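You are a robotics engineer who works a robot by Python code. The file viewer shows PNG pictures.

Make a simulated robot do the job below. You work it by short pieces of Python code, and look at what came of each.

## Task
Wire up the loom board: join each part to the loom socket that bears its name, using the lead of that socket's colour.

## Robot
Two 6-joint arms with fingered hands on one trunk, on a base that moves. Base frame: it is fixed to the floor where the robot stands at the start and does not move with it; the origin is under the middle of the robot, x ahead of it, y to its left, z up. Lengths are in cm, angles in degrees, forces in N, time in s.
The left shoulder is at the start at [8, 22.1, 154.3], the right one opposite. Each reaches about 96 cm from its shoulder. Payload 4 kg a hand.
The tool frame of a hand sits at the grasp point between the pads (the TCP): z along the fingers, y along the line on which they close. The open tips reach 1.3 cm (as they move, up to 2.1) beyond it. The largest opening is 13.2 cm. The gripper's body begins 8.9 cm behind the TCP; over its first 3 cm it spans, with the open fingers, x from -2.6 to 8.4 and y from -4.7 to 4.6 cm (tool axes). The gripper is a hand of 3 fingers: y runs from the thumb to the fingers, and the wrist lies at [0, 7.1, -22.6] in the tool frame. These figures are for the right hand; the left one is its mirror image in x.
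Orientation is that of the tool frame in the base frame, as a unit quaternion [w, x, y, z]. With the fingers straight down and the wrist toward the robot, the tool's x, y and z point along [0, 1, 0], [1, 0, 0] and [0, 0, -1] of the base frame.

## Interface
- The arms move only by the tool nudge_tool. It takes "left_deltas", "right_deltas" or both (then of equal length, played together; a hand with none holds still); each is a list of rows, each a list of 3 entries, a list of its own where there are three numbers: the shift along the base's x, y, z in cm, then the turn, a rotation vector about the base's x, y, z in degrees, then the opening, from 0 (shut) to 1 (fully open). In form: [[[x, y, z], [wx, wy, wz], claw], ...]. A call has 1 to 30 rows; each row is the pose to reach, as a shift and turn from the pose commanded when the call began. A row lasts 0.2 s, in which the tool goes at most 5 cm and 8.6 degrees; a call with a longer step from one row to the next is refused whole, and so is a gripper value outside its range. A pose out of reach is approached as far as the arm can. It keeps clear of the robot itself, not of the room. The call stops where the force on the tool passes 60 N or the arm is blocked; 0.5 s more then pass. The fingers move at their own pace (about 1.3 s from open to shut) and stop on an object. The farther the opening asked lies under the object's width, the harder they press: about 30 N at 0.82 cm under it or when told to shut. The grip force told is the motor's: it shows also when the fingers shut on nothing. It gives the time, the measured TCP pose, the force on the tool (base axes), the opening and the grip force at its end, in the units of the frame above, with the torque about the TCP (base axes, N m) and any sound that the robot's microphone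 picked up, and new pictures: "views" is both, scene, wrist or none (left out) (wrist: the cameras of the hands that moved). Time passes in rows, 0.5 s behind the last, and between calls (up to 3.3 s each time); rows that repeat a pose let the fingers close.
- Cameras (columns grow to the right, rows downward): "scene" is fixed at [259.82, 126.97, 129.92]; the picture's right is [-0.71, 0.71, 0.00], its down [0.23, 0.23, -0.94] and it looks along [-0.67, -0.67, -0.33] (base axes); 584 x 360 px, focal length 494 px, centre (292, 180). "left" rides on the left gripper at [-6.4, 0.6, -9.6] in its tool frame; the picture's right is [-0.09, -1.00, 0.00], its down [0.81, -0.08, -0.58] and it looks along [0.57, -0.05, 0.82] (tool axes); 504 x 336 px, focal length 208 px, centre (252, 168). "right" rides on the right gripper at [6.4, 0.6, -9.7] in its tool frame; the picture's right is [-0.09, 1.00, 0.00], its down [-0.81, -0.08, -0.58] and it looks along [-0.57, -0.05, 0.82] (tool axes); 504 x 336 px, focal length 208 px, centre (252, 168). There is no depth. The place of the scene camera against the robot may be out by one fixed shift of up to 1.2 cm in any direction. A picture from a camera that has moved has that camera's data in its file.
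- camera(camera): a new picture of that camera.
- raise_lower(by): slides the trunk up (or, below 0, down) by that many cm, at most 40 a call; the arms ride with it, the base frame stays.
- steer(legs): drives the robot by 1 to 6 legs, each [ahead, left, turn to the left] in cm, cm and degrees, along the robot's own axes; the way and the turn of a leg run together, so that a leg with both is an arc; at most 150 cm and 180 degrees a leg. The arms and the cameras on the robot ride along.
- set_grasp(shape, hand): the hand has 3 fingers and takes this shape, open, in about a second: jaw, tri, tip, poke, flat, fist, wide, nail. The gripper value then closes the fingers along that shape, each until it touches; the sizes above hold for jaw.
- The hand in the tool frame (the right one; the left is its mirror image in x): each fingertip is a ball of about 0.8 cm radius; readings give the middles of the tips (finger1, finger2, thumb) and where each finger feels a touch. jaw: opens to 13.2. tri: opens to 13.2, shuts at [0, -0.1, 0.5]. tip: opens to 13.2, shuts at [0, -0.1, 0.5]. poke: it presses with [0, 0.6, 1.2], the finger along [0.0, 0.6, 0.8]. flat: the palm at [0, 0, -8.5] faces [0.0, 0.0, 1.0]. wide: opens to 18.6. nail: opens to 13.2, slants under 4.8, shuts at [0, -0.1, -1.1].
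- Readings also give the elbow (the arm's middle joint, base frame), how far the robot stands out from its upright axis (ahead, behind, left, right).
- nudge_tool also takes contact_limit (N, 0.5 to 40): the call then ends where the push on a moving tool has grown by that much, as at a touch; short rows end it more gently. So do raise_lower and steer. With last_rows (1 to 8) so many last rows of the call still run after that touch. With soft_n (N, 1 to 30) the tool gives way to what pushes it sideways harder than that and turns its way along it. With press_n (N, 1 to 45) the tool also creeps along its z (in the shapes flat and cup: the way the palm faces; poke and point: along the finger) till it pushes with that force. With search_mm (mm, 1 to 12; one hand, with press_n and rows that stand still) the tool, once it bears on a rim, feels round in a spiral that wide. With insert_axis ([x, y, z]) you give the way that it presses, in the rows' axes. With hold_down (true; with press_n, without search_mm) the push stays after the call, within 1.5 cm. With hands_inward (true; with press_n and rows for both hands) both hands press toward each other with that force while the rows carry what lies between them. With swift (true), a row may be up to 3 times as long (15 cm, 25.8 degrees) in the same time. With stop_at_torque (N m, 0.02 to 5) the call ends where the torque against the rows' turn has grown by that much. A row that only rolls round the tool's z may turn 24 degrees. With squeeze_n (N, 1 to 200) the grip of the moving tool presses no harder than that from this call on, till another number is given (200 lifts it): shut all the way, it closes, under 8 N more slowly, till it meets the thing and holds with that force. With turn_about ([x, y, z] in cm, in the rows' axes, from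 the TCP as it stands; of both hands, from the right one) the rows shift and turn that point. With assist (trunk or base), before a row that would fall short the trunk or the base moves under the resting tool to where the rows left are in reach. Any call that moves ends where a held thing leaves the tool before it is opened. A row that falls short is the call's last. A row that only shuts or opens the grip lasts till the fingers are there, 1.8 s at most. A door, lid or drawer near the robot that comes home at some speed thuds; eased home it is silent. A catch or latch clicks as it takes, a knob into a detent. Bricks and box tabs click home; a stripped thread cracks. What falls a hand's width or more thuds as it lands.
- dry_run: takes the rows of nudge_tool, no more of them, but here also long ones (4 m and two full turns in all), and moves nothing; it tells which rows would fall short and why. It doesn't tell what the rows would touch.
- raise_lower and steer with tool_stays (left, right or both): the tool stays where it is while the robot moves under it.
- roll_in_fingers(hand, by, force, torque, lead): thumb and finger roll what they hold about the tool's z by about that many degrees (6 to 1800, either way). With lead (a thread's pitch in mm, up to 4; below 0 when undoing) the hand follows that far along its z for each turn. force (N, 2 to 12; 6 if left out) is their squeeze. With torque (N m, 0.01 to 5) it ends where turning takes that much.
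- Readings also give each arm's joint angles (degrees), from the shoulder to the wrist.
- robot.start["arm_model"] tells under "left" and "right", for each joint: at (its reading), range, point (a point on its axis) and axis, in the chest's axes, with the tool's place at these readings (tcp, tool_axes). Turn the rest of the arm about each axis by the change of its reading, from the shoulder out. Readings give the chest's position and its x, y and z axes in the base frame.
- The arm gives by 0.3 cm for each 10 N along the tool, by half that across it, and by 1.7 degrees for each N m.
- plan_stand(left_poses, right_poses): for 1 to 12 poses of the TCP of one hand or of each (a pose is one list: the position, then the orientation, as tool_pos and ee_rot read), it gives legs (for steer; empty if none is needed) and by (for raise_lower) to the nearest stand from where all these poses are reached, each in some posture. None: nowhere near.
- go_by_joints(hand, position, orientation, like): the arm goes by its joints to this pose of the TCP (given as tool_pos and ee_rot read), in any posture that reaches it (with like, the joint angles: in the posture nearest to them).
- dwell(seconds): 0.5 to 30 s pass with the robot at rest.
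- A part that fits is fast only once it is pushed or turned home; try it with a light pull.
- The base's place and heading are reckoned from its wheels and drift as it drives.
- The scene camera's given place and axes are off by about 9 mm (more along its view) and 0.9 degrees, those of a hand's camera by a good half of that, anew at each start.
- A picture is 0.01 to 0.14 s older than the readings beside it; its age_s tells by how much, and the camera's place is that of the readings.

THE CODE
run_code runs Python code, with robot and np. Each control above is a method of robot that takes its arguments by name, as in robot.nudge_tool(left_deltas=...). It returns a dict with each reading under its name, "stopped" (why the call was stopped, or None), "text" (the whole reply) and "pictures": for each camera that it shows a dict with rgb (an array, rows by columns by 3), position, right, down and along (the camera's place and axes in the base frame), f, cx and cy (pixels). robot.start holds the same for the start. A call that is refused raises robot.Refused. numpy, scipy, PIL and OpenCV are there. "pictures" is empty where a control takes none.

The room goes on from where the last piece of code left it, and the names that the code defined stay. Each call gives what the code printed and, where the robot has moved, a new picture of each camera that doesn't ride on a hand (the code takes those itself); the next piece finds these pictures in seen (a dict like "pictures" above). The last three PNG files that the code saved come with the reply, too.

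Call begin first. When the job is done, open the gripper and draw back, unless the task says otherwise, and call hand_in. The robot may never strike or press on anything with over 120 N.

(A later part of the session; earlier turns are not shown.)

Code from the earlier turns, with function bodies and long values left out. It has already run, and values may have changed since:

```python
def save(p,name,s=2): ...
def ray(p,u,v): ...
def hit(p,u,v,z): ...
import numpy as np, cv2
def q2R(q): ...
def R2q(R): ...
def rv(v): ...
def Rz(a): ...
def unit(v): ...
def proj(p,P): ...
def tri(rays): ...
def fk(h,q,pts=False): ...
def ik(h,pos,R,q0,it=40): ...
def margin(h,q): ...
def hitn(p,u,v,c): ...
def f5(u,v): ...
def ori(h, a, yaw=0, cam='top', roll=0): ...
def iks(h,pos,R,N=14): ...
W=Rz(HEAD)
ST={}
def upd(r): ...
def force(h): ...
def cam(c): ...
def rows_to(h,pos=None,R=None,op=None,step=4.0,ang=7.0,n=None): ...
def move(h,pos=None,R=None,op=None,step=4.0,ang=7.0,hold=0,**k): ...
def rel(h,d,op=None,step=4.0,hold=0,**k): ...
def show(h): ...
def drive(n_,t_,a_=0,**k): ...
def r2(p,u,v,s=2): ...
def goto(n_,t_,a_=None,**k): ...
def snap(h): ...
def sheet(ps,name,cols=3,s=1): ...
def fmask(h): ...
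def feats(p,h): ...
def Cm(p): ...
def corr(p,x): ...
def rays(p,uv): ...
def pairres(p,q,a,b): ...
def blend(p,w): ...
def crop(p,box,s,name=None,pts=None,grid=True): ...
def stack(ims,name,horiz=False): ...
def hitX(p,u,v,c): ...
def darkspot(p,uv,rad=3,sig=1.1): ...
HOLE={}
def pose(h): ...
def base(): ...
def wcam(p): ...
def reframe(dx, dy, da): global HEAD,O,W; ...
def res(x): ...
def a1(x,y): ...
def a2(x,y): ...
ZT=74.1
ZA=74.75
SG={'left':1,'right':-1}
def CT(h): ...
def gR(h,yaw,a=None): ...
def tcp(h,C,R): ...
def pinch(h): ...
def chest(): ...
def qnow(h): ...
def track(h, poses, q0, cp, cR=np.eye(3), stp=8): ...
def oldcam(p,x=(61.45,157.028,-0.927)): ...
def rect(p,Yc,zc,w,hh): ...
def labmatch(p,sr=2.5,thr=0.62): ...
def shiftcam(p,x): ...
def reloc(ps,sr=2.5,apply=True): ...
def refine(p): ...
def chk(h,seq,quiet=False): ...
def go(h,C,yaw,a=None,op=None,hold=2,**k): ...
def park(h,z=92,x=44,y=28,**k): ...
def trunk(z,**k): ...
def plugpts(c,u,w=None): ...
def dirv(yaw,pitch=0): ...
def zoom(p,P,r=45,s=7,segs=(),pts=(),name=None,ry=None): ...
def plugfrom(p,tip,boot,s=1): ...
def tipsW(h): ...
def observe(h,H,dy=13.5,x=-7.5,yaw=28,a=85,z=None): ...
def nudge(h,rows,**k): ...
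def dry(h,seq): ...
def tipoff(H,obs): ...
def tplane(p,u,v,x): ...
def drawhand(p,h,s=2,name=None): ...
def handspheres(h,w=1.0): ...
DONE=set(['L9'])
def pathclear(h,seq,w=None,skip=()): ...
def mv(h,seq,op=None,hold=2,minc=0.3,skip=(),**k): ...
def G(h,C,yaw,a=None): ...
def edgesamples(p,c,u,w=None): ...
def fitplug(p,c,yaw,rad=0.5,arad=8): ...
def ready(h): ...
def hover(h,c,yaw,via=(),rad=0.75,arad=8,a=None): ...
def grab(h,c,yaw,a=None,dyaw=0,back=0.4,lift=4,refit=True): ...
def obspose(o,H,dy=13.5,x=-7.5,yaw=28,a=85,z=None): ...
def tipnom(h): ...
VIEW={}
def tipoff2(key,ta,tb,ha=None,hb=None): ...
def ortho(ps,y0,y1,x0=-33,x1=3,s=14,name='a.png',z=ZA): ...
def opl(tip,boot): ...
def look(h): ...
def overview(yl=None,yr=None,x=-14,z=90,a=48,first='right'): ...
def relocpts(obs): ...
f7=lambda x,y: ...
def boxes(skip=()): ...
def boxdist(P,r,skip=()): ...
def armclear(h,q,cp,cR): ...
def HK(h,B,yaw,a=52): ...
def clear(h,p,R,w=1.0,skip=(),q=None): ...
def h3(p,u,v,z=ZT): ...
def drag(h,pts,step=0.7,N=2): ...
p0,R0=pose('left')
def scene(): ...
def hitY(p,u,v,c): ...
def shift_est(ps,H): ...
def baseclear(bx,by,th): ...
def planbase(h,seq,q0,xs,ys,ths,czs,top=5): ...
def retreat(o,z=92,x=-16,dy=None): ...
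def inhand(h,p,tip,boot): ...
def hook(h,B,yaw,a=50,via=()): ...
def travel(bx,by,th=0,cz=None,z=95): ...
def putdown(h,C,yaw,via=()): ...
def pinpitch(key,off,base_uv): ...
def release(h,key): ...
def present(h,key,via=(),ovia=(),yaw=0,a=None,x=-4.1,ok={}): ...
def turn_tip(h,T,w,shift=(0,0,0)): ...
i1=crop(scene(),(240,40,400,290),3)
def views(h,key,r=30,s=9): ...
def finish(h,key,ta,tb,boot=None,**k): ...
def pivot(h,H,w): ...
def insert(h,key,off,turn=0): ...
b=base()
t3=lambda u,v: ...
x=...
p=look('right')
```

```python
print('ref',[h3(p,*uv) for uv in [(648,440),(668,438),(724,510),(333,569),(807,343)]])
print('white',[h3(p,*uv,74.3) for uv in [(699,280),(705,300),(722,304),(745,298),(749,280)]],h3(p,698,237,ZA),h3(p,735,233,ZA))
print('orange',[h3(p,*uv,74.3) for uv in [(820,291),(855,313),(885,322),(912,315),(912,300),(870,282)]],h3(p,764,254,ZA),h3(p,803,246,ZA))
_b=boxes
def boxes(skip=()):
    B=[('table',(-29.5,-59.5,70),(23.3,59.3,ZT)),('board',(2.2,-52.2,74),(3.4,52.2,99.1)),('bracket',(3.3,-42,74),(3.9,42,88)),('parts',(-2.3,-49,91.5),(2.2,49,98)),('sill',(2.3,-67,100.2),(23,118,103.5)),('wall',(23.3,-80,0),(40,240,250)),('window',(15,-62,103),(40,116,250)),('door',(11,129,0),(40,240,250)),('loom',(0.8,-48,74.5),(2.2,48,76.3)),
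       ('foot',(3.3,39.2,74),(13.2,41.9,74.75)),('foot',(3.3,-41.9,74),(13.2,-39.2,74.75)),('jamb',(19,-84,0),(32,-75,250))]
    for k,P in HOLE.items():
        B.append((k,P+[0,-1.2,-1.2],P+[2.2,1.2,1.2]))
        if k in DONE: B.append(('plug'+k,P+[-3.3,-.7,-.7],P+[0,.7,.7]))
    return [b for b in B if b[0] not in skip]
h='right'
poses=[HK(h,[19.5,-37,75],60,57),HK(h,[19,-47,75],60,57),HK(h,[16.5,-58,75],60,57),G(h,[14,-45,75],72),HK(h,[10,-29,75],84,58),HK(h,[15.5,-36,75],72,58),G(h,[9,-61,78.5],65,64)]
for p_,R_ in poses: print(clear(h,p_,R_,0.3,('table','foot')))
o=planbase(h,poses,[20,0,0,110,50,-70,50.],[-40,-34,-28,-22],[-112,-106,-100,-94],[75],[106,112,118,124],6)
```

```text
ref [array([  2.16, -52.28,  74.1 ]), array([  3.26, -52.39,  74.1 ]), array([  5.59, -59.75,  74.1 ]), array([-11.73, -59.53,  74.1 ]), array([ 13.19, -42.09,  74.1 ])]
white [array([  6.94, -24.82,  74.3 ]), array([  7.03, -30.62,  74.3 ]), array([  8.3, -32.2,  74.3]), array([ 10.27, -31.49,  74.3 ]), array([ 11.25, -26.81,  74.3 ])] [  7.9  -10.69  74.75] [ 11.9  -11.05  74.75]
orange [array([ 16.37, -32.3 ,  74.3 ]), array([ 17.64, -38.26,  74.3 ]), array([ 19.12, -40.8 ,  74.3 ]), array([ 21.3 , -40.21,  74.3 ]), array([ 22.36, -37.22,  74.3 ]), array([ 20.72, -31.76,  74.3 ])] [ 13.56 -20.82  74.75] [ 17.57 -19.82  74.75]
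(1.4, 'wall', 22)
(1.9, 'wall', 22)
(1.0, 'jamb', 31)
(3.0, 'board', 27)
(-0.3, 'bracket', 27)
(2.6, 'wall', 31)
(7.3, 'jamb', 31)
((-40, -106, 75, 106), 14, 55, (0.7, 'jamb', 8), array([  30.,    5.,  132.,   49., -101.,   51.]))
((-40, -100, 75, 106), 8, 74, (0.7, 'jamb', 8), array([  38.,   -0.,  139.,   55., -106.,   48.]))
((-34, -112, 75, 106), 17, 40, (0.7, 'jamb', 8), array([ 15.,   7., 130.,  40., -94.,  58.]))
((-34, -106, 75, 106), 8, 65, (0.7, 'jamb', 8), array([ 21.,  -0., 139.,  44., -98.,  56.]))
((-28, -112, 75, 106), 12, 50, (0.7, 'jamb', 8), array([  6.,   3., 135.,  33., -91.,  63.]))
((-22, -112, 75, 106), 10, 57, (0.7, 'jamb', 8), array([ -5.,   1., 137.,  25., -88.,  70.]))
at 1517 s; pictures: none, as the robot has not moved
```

```python
def HK(h,B,yaw,a=52,roll=None):
    R=gR(h,yaw,a) if roll is None else ori(h,a,yaw,'top',roll*SG[h])
    return np.array(B,float)-R@np.array([1.2*SG[h],0.3,0.3]),R
for yaw in(82,88,94):
    print(yaw,[clear(h,*HK(h,[9.8,-29,75],yaw,58,r),0.0,('table','foot')) for r in(24.5,12,0)])
poses=[HK(h,[19.5,-37,75],60,57),HK(h,[18.5,-48,75],58,57),HK(h,[15.5,-58,75],55,57),G(h,[14,-45,75],72),HK(h,[9.8,-29,76.5],88,59,10),HK(h,[15.5,-36,75],72,58),G(h,[9,-61,78.5],65,64)]
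for p_,R_ in poses: print(clear(h,p_,R_,0.3,('table','foot')))
o=planbase(h,poses,[20,0,0,110,50,-70,50.],[-44,-38,-32,-26],[-114,-110,-106,-102],[75],[104,108,112,116],6)
```

```text
82 [(-0.8, 'bracket', 27), (-0.7, 'bracket', 27), (-0.5, 'bracket', 27)]
88 [(0.2, 'bracket', 27), (0.2, 'bracket', 4), (0.3, 'bracket', 4)]
94 [(0.6, 'bracket', 4), (0.6, 'bracket', 4), (0.2, 'wall', 31)]
(1.4, 'wall', 22)
(2.5, 'wall', 22)
(3.4, 'jamb', 31)
(3.0, 'board', 27)
(0.1, 'bracket', 4)
(2.5, 'wall', 31)
(7.3, 'jamb', 31)
((-44, -106, 75, 104), 10, 46, (1.9, 'wall', 8), array([  34.,   11.,  129.,   53., -105.,   51.]))
((-38, -110, 75, 104), 15, 44, (1.9, 'wall', 8), array([  23.,   10.,  131.,   45., -100.,   56.]))
((-38, -106, 75, 104), 11, 60, (1.9, 'wall', 8), array([  27.,    6.,  136.,   48., -103.,   55.]))
((-32, -114, 75, 104), 17, 35, (1.9, 'wall', 8), array([ 11.,  10., 130.,  37., -95.,  62.]))
((-32, -110, 75, 104), 11, 56, (1.9, 'wall', 8), array([ 14.,   5., 136.,  39., -97.,  61.]))
((-26, -114, 75, 104), 13, 47, (1.9, 'wall', 8), array([  1.,   7., 134.,  30., -92.,  68.]))
at 1517 s; pictures: none, as the robot has not moved
```

```python
trunk(105,tool_stays='both')
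mv('right',[G('right',[8,-68,80],66,66)],minc=1.0,step=2.5,ang=5)
goto(-35,-121,75,tool_stays='right')
mv('right',[G('right',[10,-58,78.5],65,63)],minc=1.0,step=2.5,ang=5)
goto(-35,-110,75,tool_stays='right');print(base())
p1=look('right')
save(p1,'a.png',2)
```

```text
[ -34.882 -110.13    74.965]
at 1531 s; pictures: scene, a.png
```

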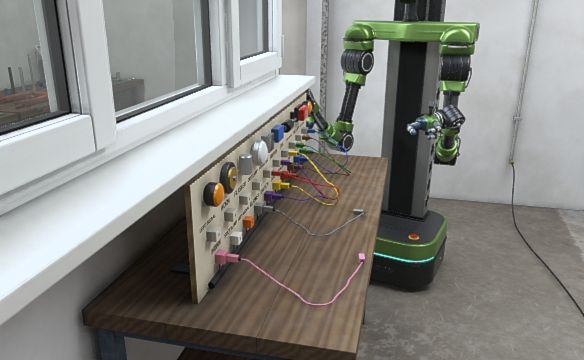

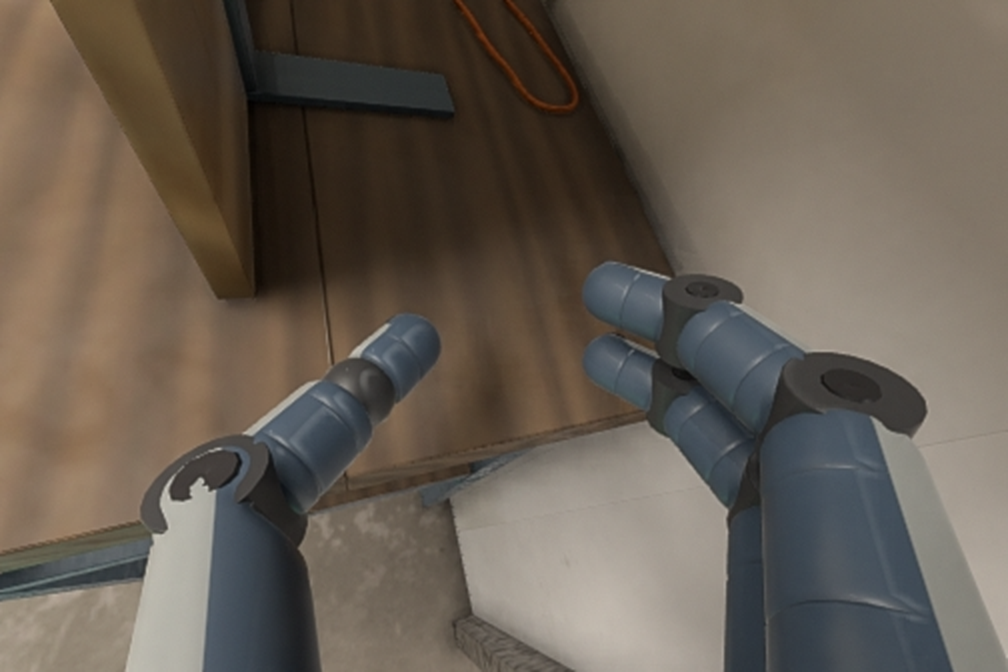

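```python
t2=lambda u,v:(u/2,v/2)
x=relocpts([(p1,(2.2,-52.1,74.1),t2(219,300)),(p1,(3.35,-52.1,74.1),t2(255,296)),(p1,(13.2,-41.85,74.1),t2(455,118)),(p1,(3.8,-41.85,74.1),t2(247,100))])
p1=shiftcam(p1,x)
print([hit(p1,u/2,v/2,74.3).round(1) for u,v in [(490,50),(525,98),(555,110),(576,100),(562,65),(530,25)]],'wall',hit(p1,330,130,ZT),'jamb',hit(p1,455/2,640/2,0))
```

```text
relocpts [-1.33 -0.77  1.09] [-0.5 -0.4  0.1  0.  -2.5 -0.3  2.2  1.4]
[array([ 17.3, -35.6,  74.3]), array([ 18.3, -39.9,  74.3]), array([ 20.1, -40.8,  74.3]), array([ 22.1, -39.6,  74.3]), array([ 22.4, -36.1,  74.3]), array([ 21.4, -32.1,  74.3])] wall [ 22.594 -51.95   74.1  ] jamb [ 19.157 -80.355   0.   ]
at 1531 s; pictures: none, as the robot has not moved
```

```python
def hook(h,B,yaw,a=50,via=(),roll=None,minc=0.5,z=76.8):
    mv(h,list(via)+[HK(h,[B[0],B[1],z],yaw,a,roll)],op=0.0,hold=6,step=2,minc=minc,contact_limit=6)
    rel(h,[0,0,0],hold=2)
    rel(h,np.array([B[0],B[1],75.8])-tipsW(h)[1],step=0.5,contact_limit=5)
    upd(robot.nudge_tool(**{h+'_deltas':[[[0,0,-0.12*(i+1)],[0,0,0],0.0] for i in range(11)]},contact_limit=2));print('hook at',tipsW(h)[1].round(2))
hook('right',(19.4,-37.3),58,57,via=[G('right',[15,-46,77.8],60,60)])
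i1=crop(look('right'),(100,0,480,260),2)
drag('right',[(0.3,-2.5),(-0.7,-11)])
p0,R0=pose('right');print(pathclear('right',[(p0+[-2.7,-9.8,0],R0)],skip=('table',)))
drag('right',[(-2.7,-9.8)])
rel('right',[0,0.6,2.2],step=0.8)
mv('right',[G('right',[14.5,-47,78.3],64,62)],op=0.3,minc=0.8,step=3)
p=look('right');stack([i1,crop(p,(100,0,480,260),2)],'a.png',True)
```

```text
Traceback (most recent call last):
  File "code144", line 7, in <module>
    hook('right',(19.4,-37.3),58,57,via=[G('right',[15,-46,77.8],60,60)])
    ~~~~^^^^^^^^^^^^^^^^^^^^^^^^^^^^^^^^^^^^^^^^^^^^^^^^^^^^^^^^^^^^^^^^^
  File "code144", line 3, in hook
    mv(h,list(via)+[HK(h,[B[0],B[1],z],yaw,a,roll)],op=0.0,hold=6,step=2,minc=minc,contact_limit=6)
    ~~^^^^^^^^^^^^^^^^^^^^^^^^^^^^^^^^^^^^^^^^^^^^^^^^^^^^^^^^^^^^^^^^^^^^^^^^^^^^^^^^^^^^^^^^^^^^^
AssertionError: ('clearance', (0.2, 'wall', 20))
at 1531 s; pictures: none, as the robot has not moved
```

```python
mv('right',[G('right',[13,-50,77.8],60,60)],op=0.0,hold=6,step=2)
hook('right',(19.4,-37.3),58,57)
i1=crop(look('right'),(100,0,480,260),2)
drag('right',[(0.3,-2.5),(-0.7,-11)])
p0,R0=pose('right');print(pathclear('right',[(p0+[-2.7,-9.8,0],R0)],skip=('table',)))
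drag('right',[(-2.7,-9.8)])
rel('right',[0,0.6,2.2],step=0.8)
mv('right',[G('right',[14.5,-47,78.3],64,62)],op=0.3,minc=0.5,step=3)
p=look('right');stack([i1,crop(p,(100,0,480,260),2)],'a.png',True)
```

```text
hook at [ 19.52 -37.12  74.89]
[ 19.014 -48.046  74.905] [0.183 0.739 1.3  ] None
(0.4, 'arm jamb', 8)
[ 16.236 -57.896  74.905] [-0.321 -0.259  1.5  ] None
at 1555 s; pictures: scene, a.png
```

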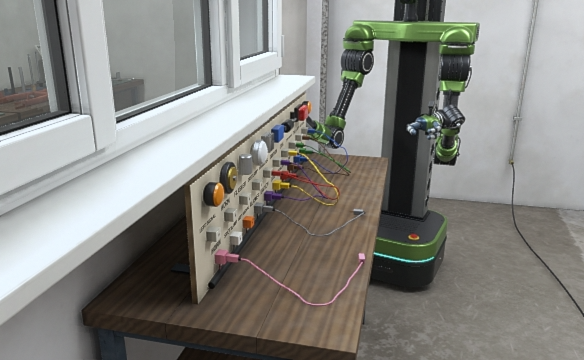

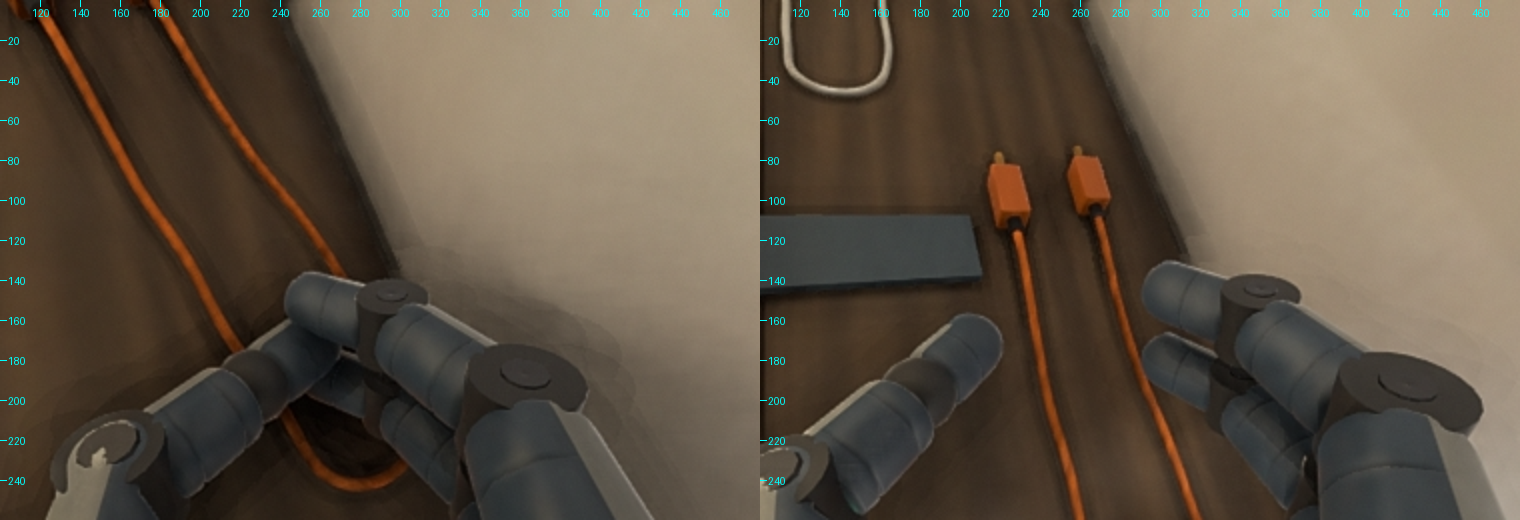

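```python
c,yaw=plugfrom(p,(219,76),(228.5,116));c,yaw=fitplug(p,c,yaw,0.4,6)
def pullplug(h,c,yaw,hy,d):
    B=c+2.35*dirv(yaw)
    rel(h,[0,0,0],op=0.0,hold=6)
    mv(h,[HK(h,[B[0],B[1],77.2],hy,59)],minc=0.5,step=2,hold=3,contact_limit=6)
    rel(h,np.array([B[0],B[1],76.4])-tipsW(h)[1],hold=1)
    rel(h,[0,0,-0.58],step=0.1,contact_limit=2);print(tipsW(h)[1],force(h))
    rel(h,d,step=0.4,contact_limit=5);print(tipsW(h)[1],force(h))
    rel(h,np.r_[-0.8*unit(d)[:2],1.6],step=0.8)
pullplug('right',c,yaw,66,[-0.5,-7.5,0])
mv('right',[G('right',[14,-47,78.3],70,62)],op=0.3,minc=0.5,step=3)
p=look('right');crop(p,(100,40,420,300),3,'a.png')
```

```text
plug [ 15.32 -38.08  74.75] 87.4 len 4.56
fit [ 15.3  -38.12] 88.3 moved [-0.02 -0.04] 0.9 score 2.81
[ 15.205 -35.734  75.829] [-0.101 -0.3    0.3  ]
[ 14.833 -43.217  75.979] [-0.099  0.2    0.1  ]
at 1573 s; pictures: scene, a.png
```

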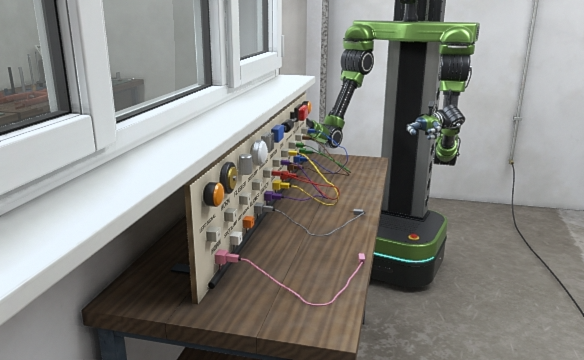

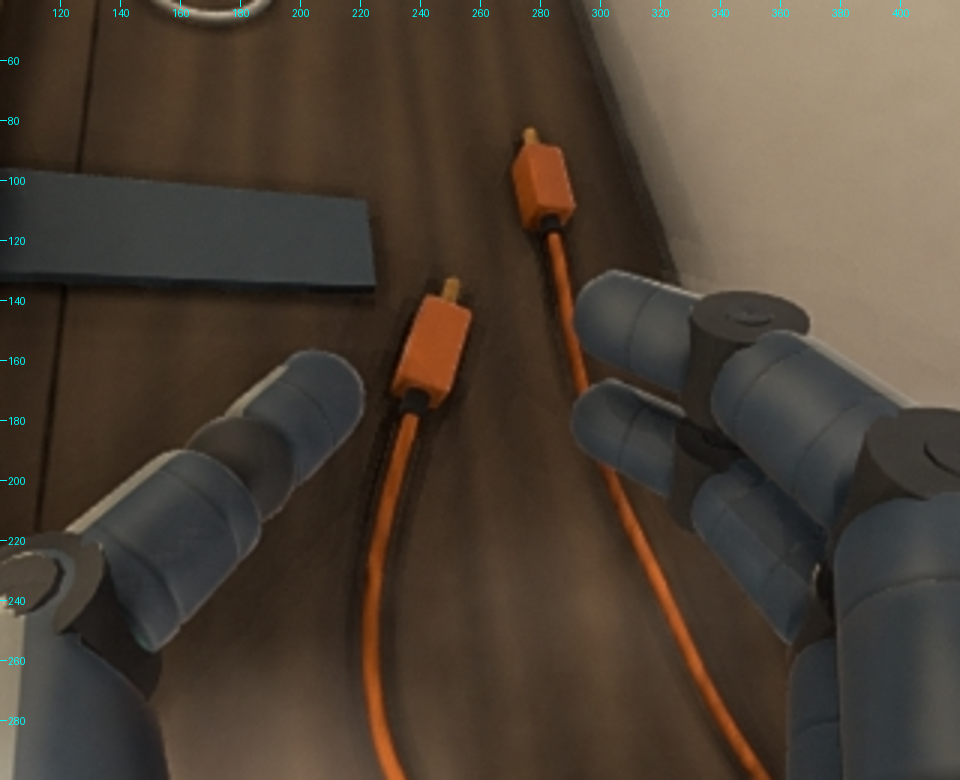

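```python
c,yaw=plugfrom(p,(251,133),(237.3,178));c,yaw=fitplug(p,c,yaw,0.4,6)
grab('right',c,yaw,lift=2.5,back=0.45)
```

```text
plug [ 14.6  -43.99  74.75] 65.8 len 4.41
fit [ 14.64 -43.96] 65.6 moved [0.04 0.03] -0.2 score 2.82
fit [ 14.62 -44.  ] 65.7 moved [-0.02 -0.04] 0.1 score 2.32
touch z 75.26 75.04 w 0.38 g 14.9 [None, [-0.88, 0.8, 0.48], [-0.18, -0.32, 0.39]] [[1.16, -0.16, 0.16], [-1.2, 1.33, 0.45], [0.01, -0.88, 0.28]]
at 1583 s; pictures: scene, a.png
```

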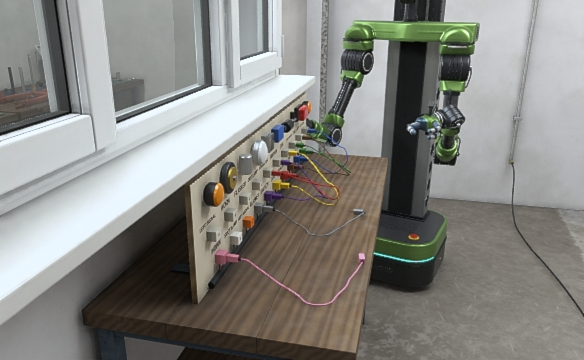

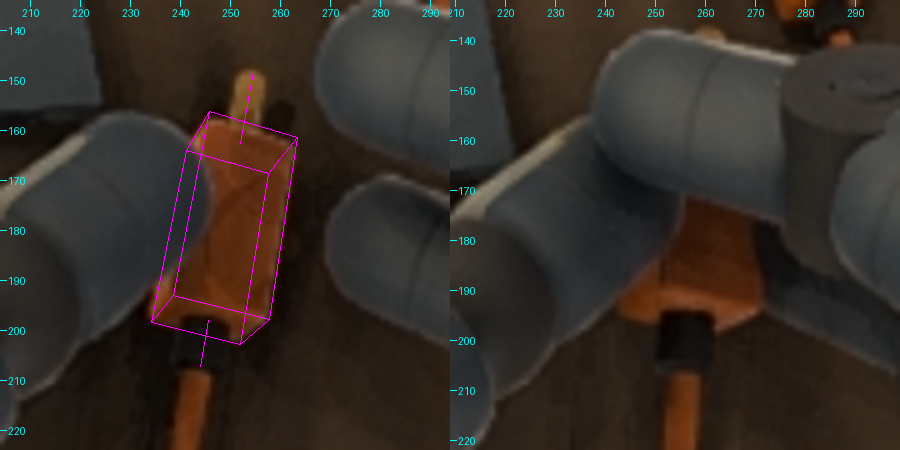

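```python
mv('right',[G('right',[10,-57,78],66,63)],minc=0.8,step=2)
b=base();goto(b[0]-1,b[1]-21)
mv('right',[G('right',[-7,-74,80],68,66)],minc=0.8,step=2)
goto(-58,-134)
trunk(150);print(pinch('right'),ST['right_width'])
goto(-100,-122);goto(-100,-122,0)
b=base()
mv('right',[G('right',[b[0]+58,b[1]-24,125],0)],ang=5)
mv('left',[G('left',[b[0]+56,b[1]+28,106],0,72)],op=0.3)
goto(-100,-30,0);goto(-100,32,0)
print(base(),ST['right_width'])
p=look('left');save(p,'a.png')
```

```text
Traceback (most recent call last):
  File "code148", line 6, in <module>
    trunk(150);print(pinch('right'),ST['right_width'])
    ~~~~~^^^^^
Refused: 44.72 is not a number from -40 to 40
at 1591 s; pictures: scene
```

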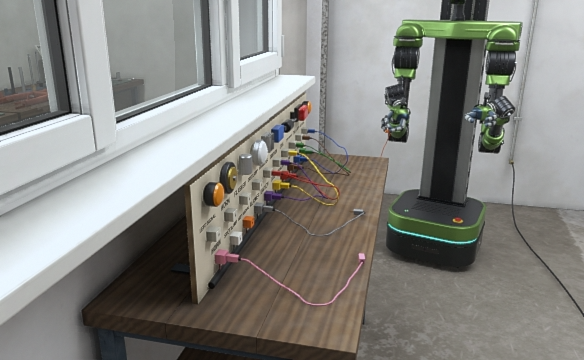

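```python
def trunk(z,**k):
    d=z-ST['chest position'][2];n=int(np.ceil(abs(d)/38))
    if abs(d)>0.7:
        for i in range(n):
            r=upd(robot.raise_lower(by=float(d/n),**k))
            if r['stopped']: print('STOPPED',r['stopped'])
trunk(150);print(pinch('right'),ST['right_width'])
goto(-100,-122);goto(-100,-122,0)
b=base()
mv('right',[G('right',[b[0]+58,b[1]-24,125],0)],ang=5)
mv('left',[G('left',[b[0]+56,b[1]+28,106],0,72)],op=0.3)
goto(-100,-40,0);goto(-100,10,0)
print(base(),ST['right_width'])
p=look('left');save(p,'a.png')
```

```text
[-28.575 -78.009 124.546] 0.34
[-100.563   10.267    0.676] 0.35
at 1621 s; pictures: scene, a.png
```

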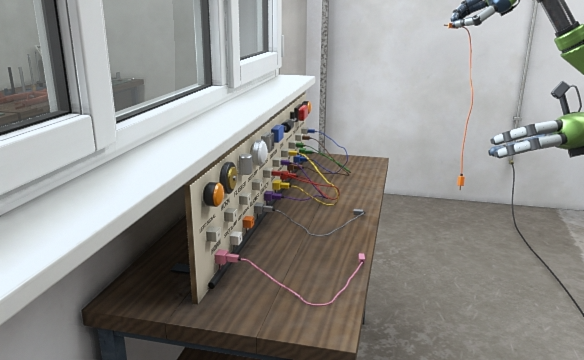

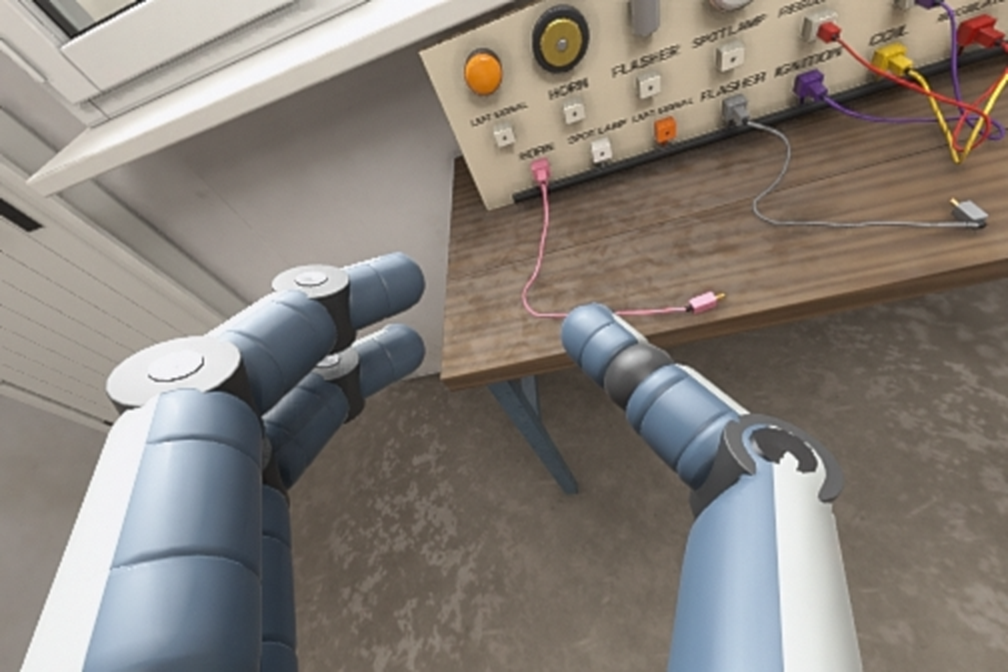

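```python
relocpts([(p,HOLE[k],t2(*uv)) for k,uv in [('U0',(504,138)),('U1',(575,114)),('U2',(651,89)),('U3',(733,60)),('L1',(602,153)),('L2',(667,133))]])
print(base())
goto(-100,34,0);goto(-75,34,0)
mv('left',[G('left',[-18,52,97],-8,72)])
reloc([look('left')],sr=3.5);print(base())
mv('right',[G('right',[-20.5,5,124],-5)],step=0.8)
mv('left',[G('left',[-16,66,90],0,72)])
upd(robot.dwell(seconds=15))
sc=scene();crop(sc,(310,160,410,260),4,'a.png',pts=proj(sc,[[-25,5.4,74.1],[-25,5.4,81]]))
```

```text
relocpts [ 3.38 -3.18 -2.76] [ 0.2 -0.1 -0.3 -0.  -0.3 -0.5  0.2 -0.1  0.   0.4  0.1  0.2]
[-104.468    8.432    3.435]
reloc 5 [ 0.02 -0.34  0.65] res 0.05; reloc 5 [ 0. -0.  0.] res 0.03; 
[-74.549  34.788  -0.519]
at 1652 s; pictures: scene, a.png
```

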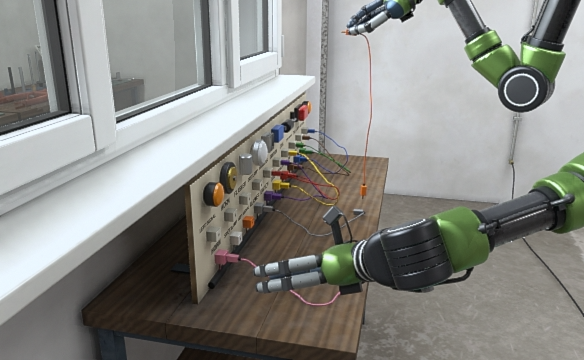

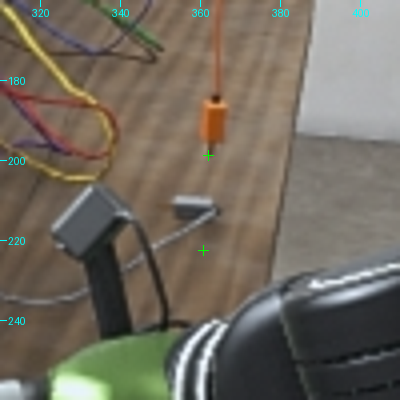

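```python
mv('right',[G('right',[-20.3,5,116.8],-5),G('right',[-18.5,15,110.5],0),G('right',[-15,22,102.5],0)],step=1.0)
trunk(135,tool_stays='both')
mv('right',[G('right',[-12.5,26,93],0),G('right',[-11,24.5,85],0)],step=1.2)
present('right','L2',ok=dict(z=83.5))
```

```text
shift 10 [-0.01  0.09]
grip 15.1
nominal tip-hole [-1.09 -0.02  0.24] pred own [[263.6, 124.4], [262.8, 135.7], [251.5, 200.6]] other [[313.6, 129.6], [320.7, 132.3]]
a hole (array([264.6, 124.6]), np.float64(0.64)) b hole (array([313.9, 129.6]), np.float64(0.29))
at 1672 s; pictures: scene, a.png
```

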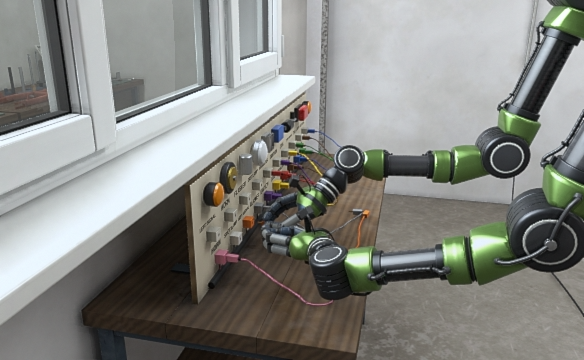

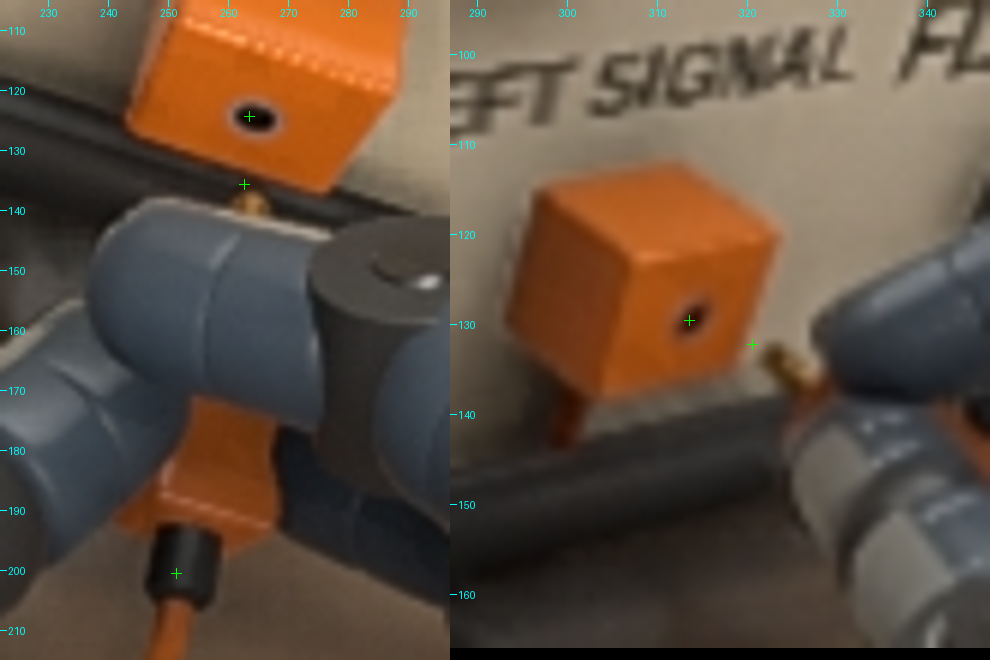

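```python
if finish('right','L2',(263.8,138.7),(322.7,133),boot=(251.5,205.3)):
    ps=overview(44,8,x=-19,z=93,a=42,first='left')
    ortho(ps,-12,54,s=15)
```

```text
tip-hole [-1.35 -0.04  0.3 ] [0.0, 0.0]
yaw -0.5 len 4.42
depth -0.23 F [-2.5 -0.6  0.2] heard None stop True
nominal tip-hole [-0.61  0.06 -0.4 ] pred own [[267.3, 126.8], [262.9, 137.5], [251.4, 202.5]] other [[313.9, 129.6], [316.0, 135.2]]
a hole (array([268.4, 127.1]), np.float64(0.72)) b hole (array([314.4, 129.4]), np.float64(0.3))
at 1679 s; pictures: scene, a.png
```

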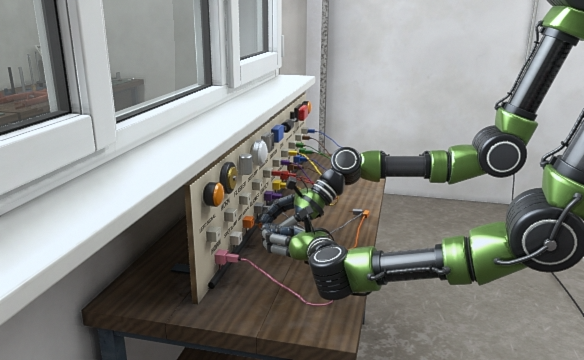

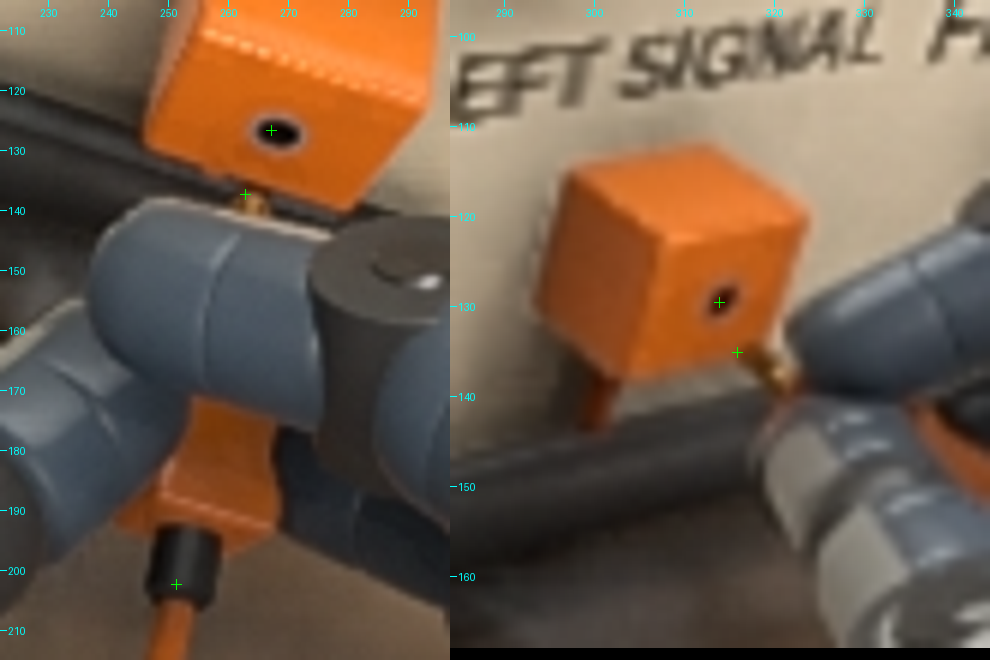

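```python
import inspect
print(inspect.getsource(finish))
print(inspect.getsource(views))
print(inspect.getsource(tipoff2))
show()
```

```text
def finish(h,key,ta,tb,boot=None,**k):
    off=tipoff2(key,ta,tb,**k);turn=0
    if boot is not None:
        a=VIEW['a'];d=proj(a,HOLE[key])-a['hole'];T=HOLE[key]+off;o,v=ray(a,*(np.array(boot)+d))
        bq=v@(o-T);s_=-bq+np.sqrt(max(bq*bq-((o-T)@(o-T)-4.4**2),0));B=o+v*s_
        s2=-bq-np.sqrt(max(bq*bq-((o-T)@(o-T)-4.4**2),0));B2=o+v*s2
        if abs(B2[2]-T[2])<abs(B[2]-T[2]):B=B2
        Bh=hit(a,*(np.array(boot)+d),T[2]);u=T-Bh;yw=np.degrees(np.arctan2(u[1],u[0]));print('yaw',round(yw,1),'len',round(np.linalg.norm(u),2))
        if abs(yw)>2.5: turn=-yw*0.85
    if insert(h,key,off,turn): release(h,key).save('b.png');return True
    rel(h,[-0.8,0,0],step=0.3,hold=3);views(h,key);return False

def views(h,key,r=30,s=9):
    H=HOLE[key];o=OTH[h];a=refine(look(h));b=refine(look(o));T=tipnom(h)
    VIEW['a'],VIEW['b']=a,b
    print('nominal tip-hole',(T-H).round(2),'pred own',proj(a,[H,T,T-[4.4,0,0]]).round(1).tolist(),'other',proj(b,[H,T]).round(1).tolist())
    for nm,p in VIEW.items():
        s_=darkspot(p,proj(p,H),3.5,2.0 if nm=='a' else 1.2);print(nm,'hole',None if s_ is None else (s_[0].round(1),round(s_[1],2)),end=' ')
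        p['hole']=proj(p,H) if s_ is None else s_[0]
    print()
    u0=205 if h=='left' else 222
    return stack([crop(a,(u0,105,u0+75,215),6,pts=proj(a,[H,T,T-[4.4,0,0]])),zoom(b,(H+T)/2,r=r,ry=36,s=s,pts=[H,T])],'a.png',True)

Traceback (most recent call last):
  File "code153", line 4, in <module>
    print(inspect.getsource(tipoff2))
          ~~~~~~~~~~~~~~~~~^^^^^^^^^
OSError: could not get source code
at 1679 s; pictures: none, as the robot has not moved
```

```python
views('right','L2')
show()
```

```text
nominal tip-hole [-0.61  0.06 -0.4 ] pred own [[267.2, 126.8], [262.8, 137.5], [251.3, 202.4]] other [[313.9, 129.6], [315.9, 135.2]]
a hole (array([268.4, 127.1]), np.float64(0.72)) b hole (array([314.1, 129.6]), np.float64(0.3)) 
Traceback (most recent call last):
  File "code154", line 2, in <module>
    show()
    ~~~~^^
TypeError: show() missing 1 required positional argument: 'h'
at 1681 s; pictures: a.png
```

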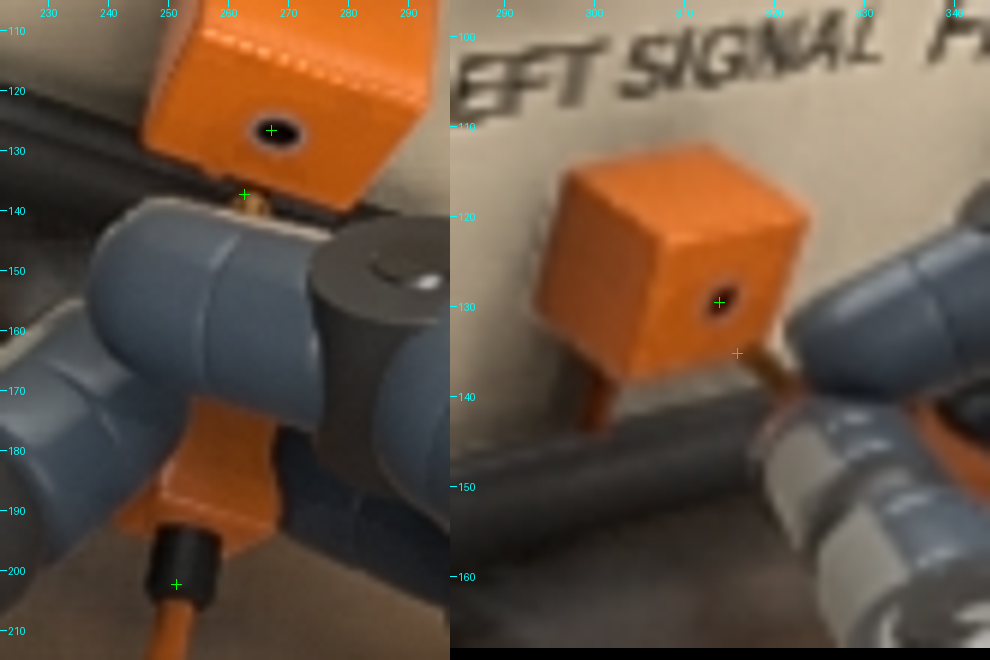

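```python
off=tipoff2('L2',(263.8,138.7),(317.7,135));print(off)
a,b=VIEW['a'],VIEW['b']
stack([crop(a,(240,115,290,165),12),crop(b,(300,115,345,160),13)],'a.png',True)
print(pose('right'),pinch('right'))
```

```text
tip-hole [-0.83  0.11 -0.22] [0.02, 0.02]
[-0.834  0.108 -0.218]
(array([-3.522, 23.269, 79.72 ]), array([[ 0.452,  0.211,  0.867],
       [ 0.416, -0.909,  0.004],
       [ 0.789,  0.359, -0.499]])) [-3.409 23.048 79.011]
at 1681 s; pictures: a.png
```

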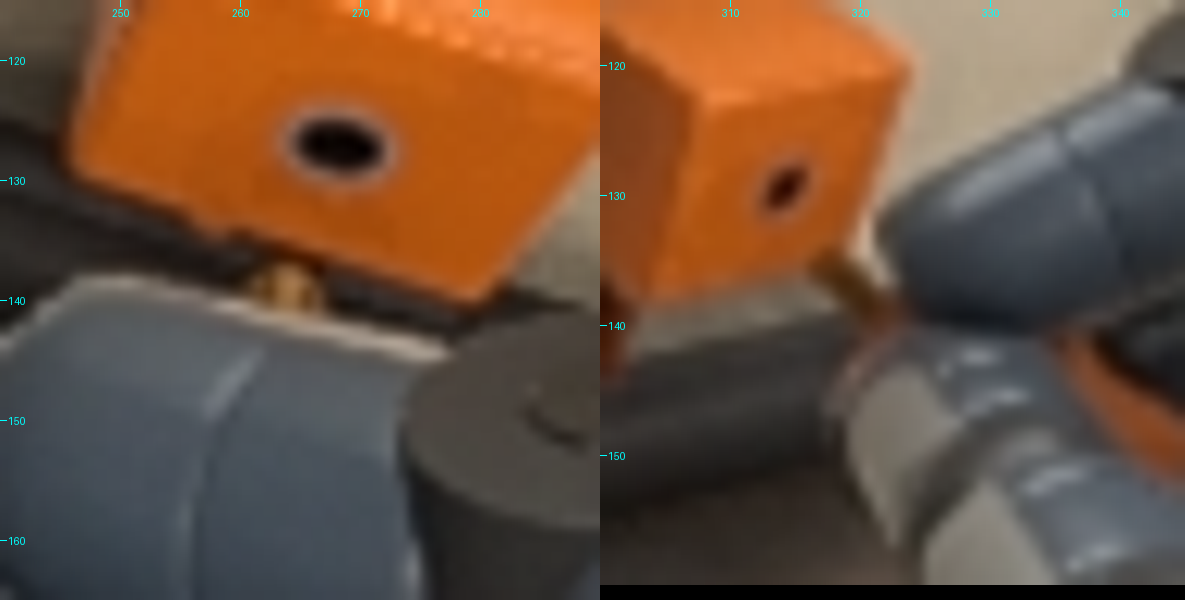

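```python
rel('right',[0.4,-0.11,0.24],step=0.25,hold=3)
views('right','L2')
a,b=VIEW['a'],VIEW['b']
stack([crop(a,(235,115,290,215),7),crop(b,(300,115,345,160),13)],'b.png',True)
print(force('right'))
```

```text
nominal tip-hole [-0.33  0.02 -0.17] pred own [[264.4, 132.3], [262.4, 137.8], [250.9, 203.0]] other [[313.9, 129.6], [315.1, 132.3]]
a hole (array([265.6, 132.6]), np.float64(0.65)) b hole (array([314.1, 129.6]), np.float64(0.28)) 
[ 0.123 -0.696 -0.7  ]
at 1684 s; pictures: scene, a.png, b.png
```

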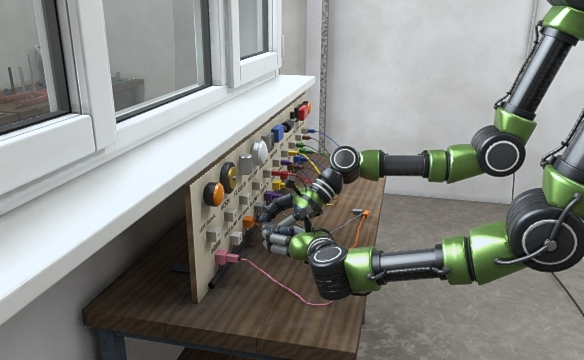

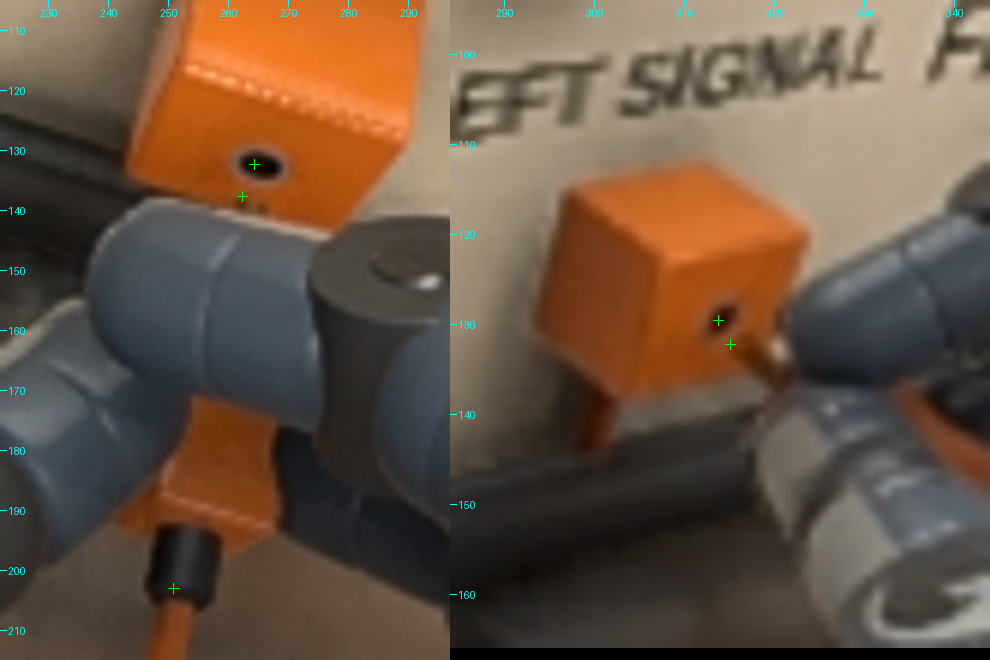

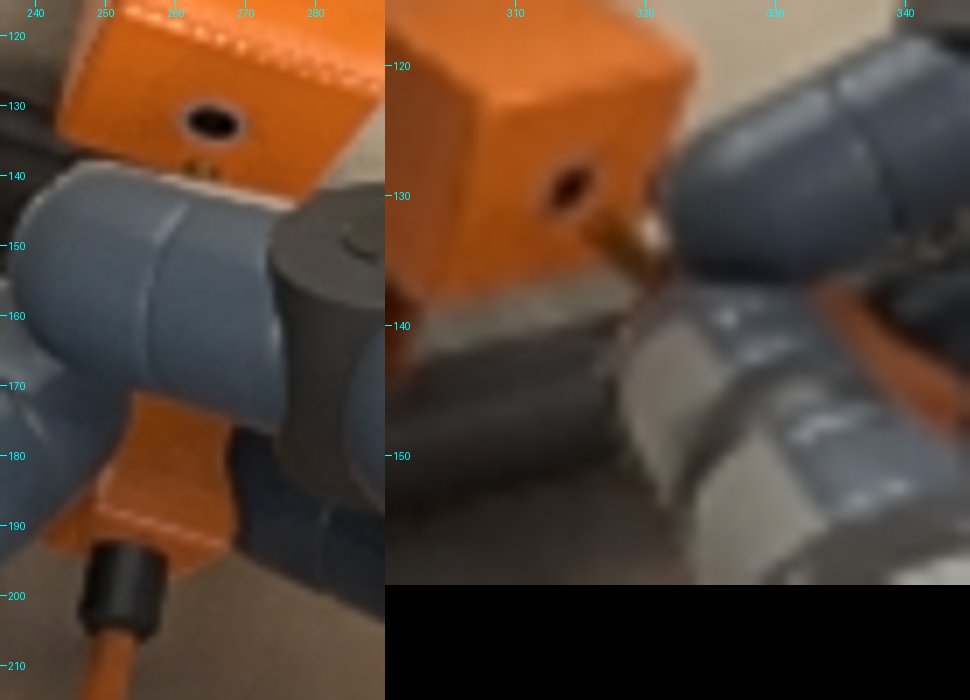

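```python
off=tipoff2('L2',(263.6,139.2),(316.6,132.2))
T=HOLE['L2']+off
print(proj(b,[T,T-[1.2,0,0],T-[1.2,0,0.2],T-[4.4,0,0]]).round(1),proj(a,[T,T-[1.2,0,0],T-[4.4,0,0],T-[4.4,0,0.6]]).round(1))
print(b['position'],a['position'])
crop(b,(300,115,345,160),18,pts=proj(b,[T,T-[1.2,0,0],T-[1.2,0,0.2]])).save('a.png')
```

```text
tip-hole [-0.51  0.04 -0.05] [0.0, 0.0]
[[316.3 132.1]
 [323.4 137.3]
 [322.9 138.9]
 [344.8 153.1]] [[262.4 139. ]
 [259.5 155.1]
 [250.6 205.5]
 [247.6 208. ]]
[-15.408  40.446  90.735] [-8.167 25.632 89.779]
at 1684 s; pictures: a.png
```

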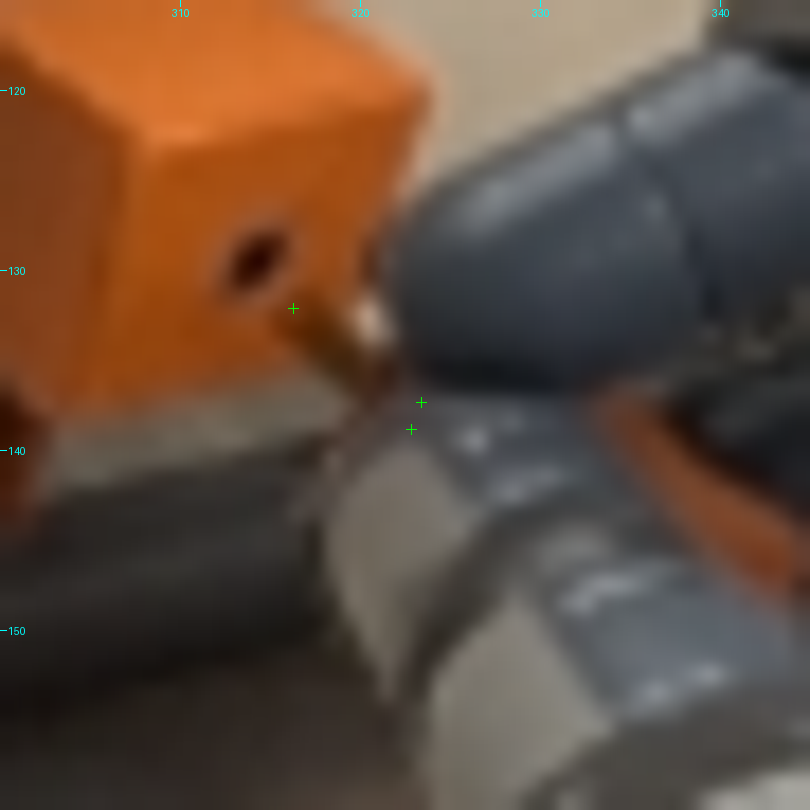

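```python
finish('right','L2',(263.6,139.2),(316.6,132.2),boot=(252,205.7))
```

```text
tip-hole [-0.51  0.04 -0.05] [0.0, 0.0]
yaw 0.1 len 4.39
depth 0.38 F [0.3 1.1 1.8] heard None stop True
depth 0.82 F [-12.9   0.7   3.8] heard None stop False
nominal tip-hole [ 0.9  -0.08 -0.01] pred own [[260.4, 147.3], [263.6, 136.1], [252.1, 200.6]] other [[314.3, 129.5], [309.8, 125.9]]
a hole (array([260.4, 146.9]), np.float64(0.06)) b hole None
at 1693 s; pictures: scene, a.png
```

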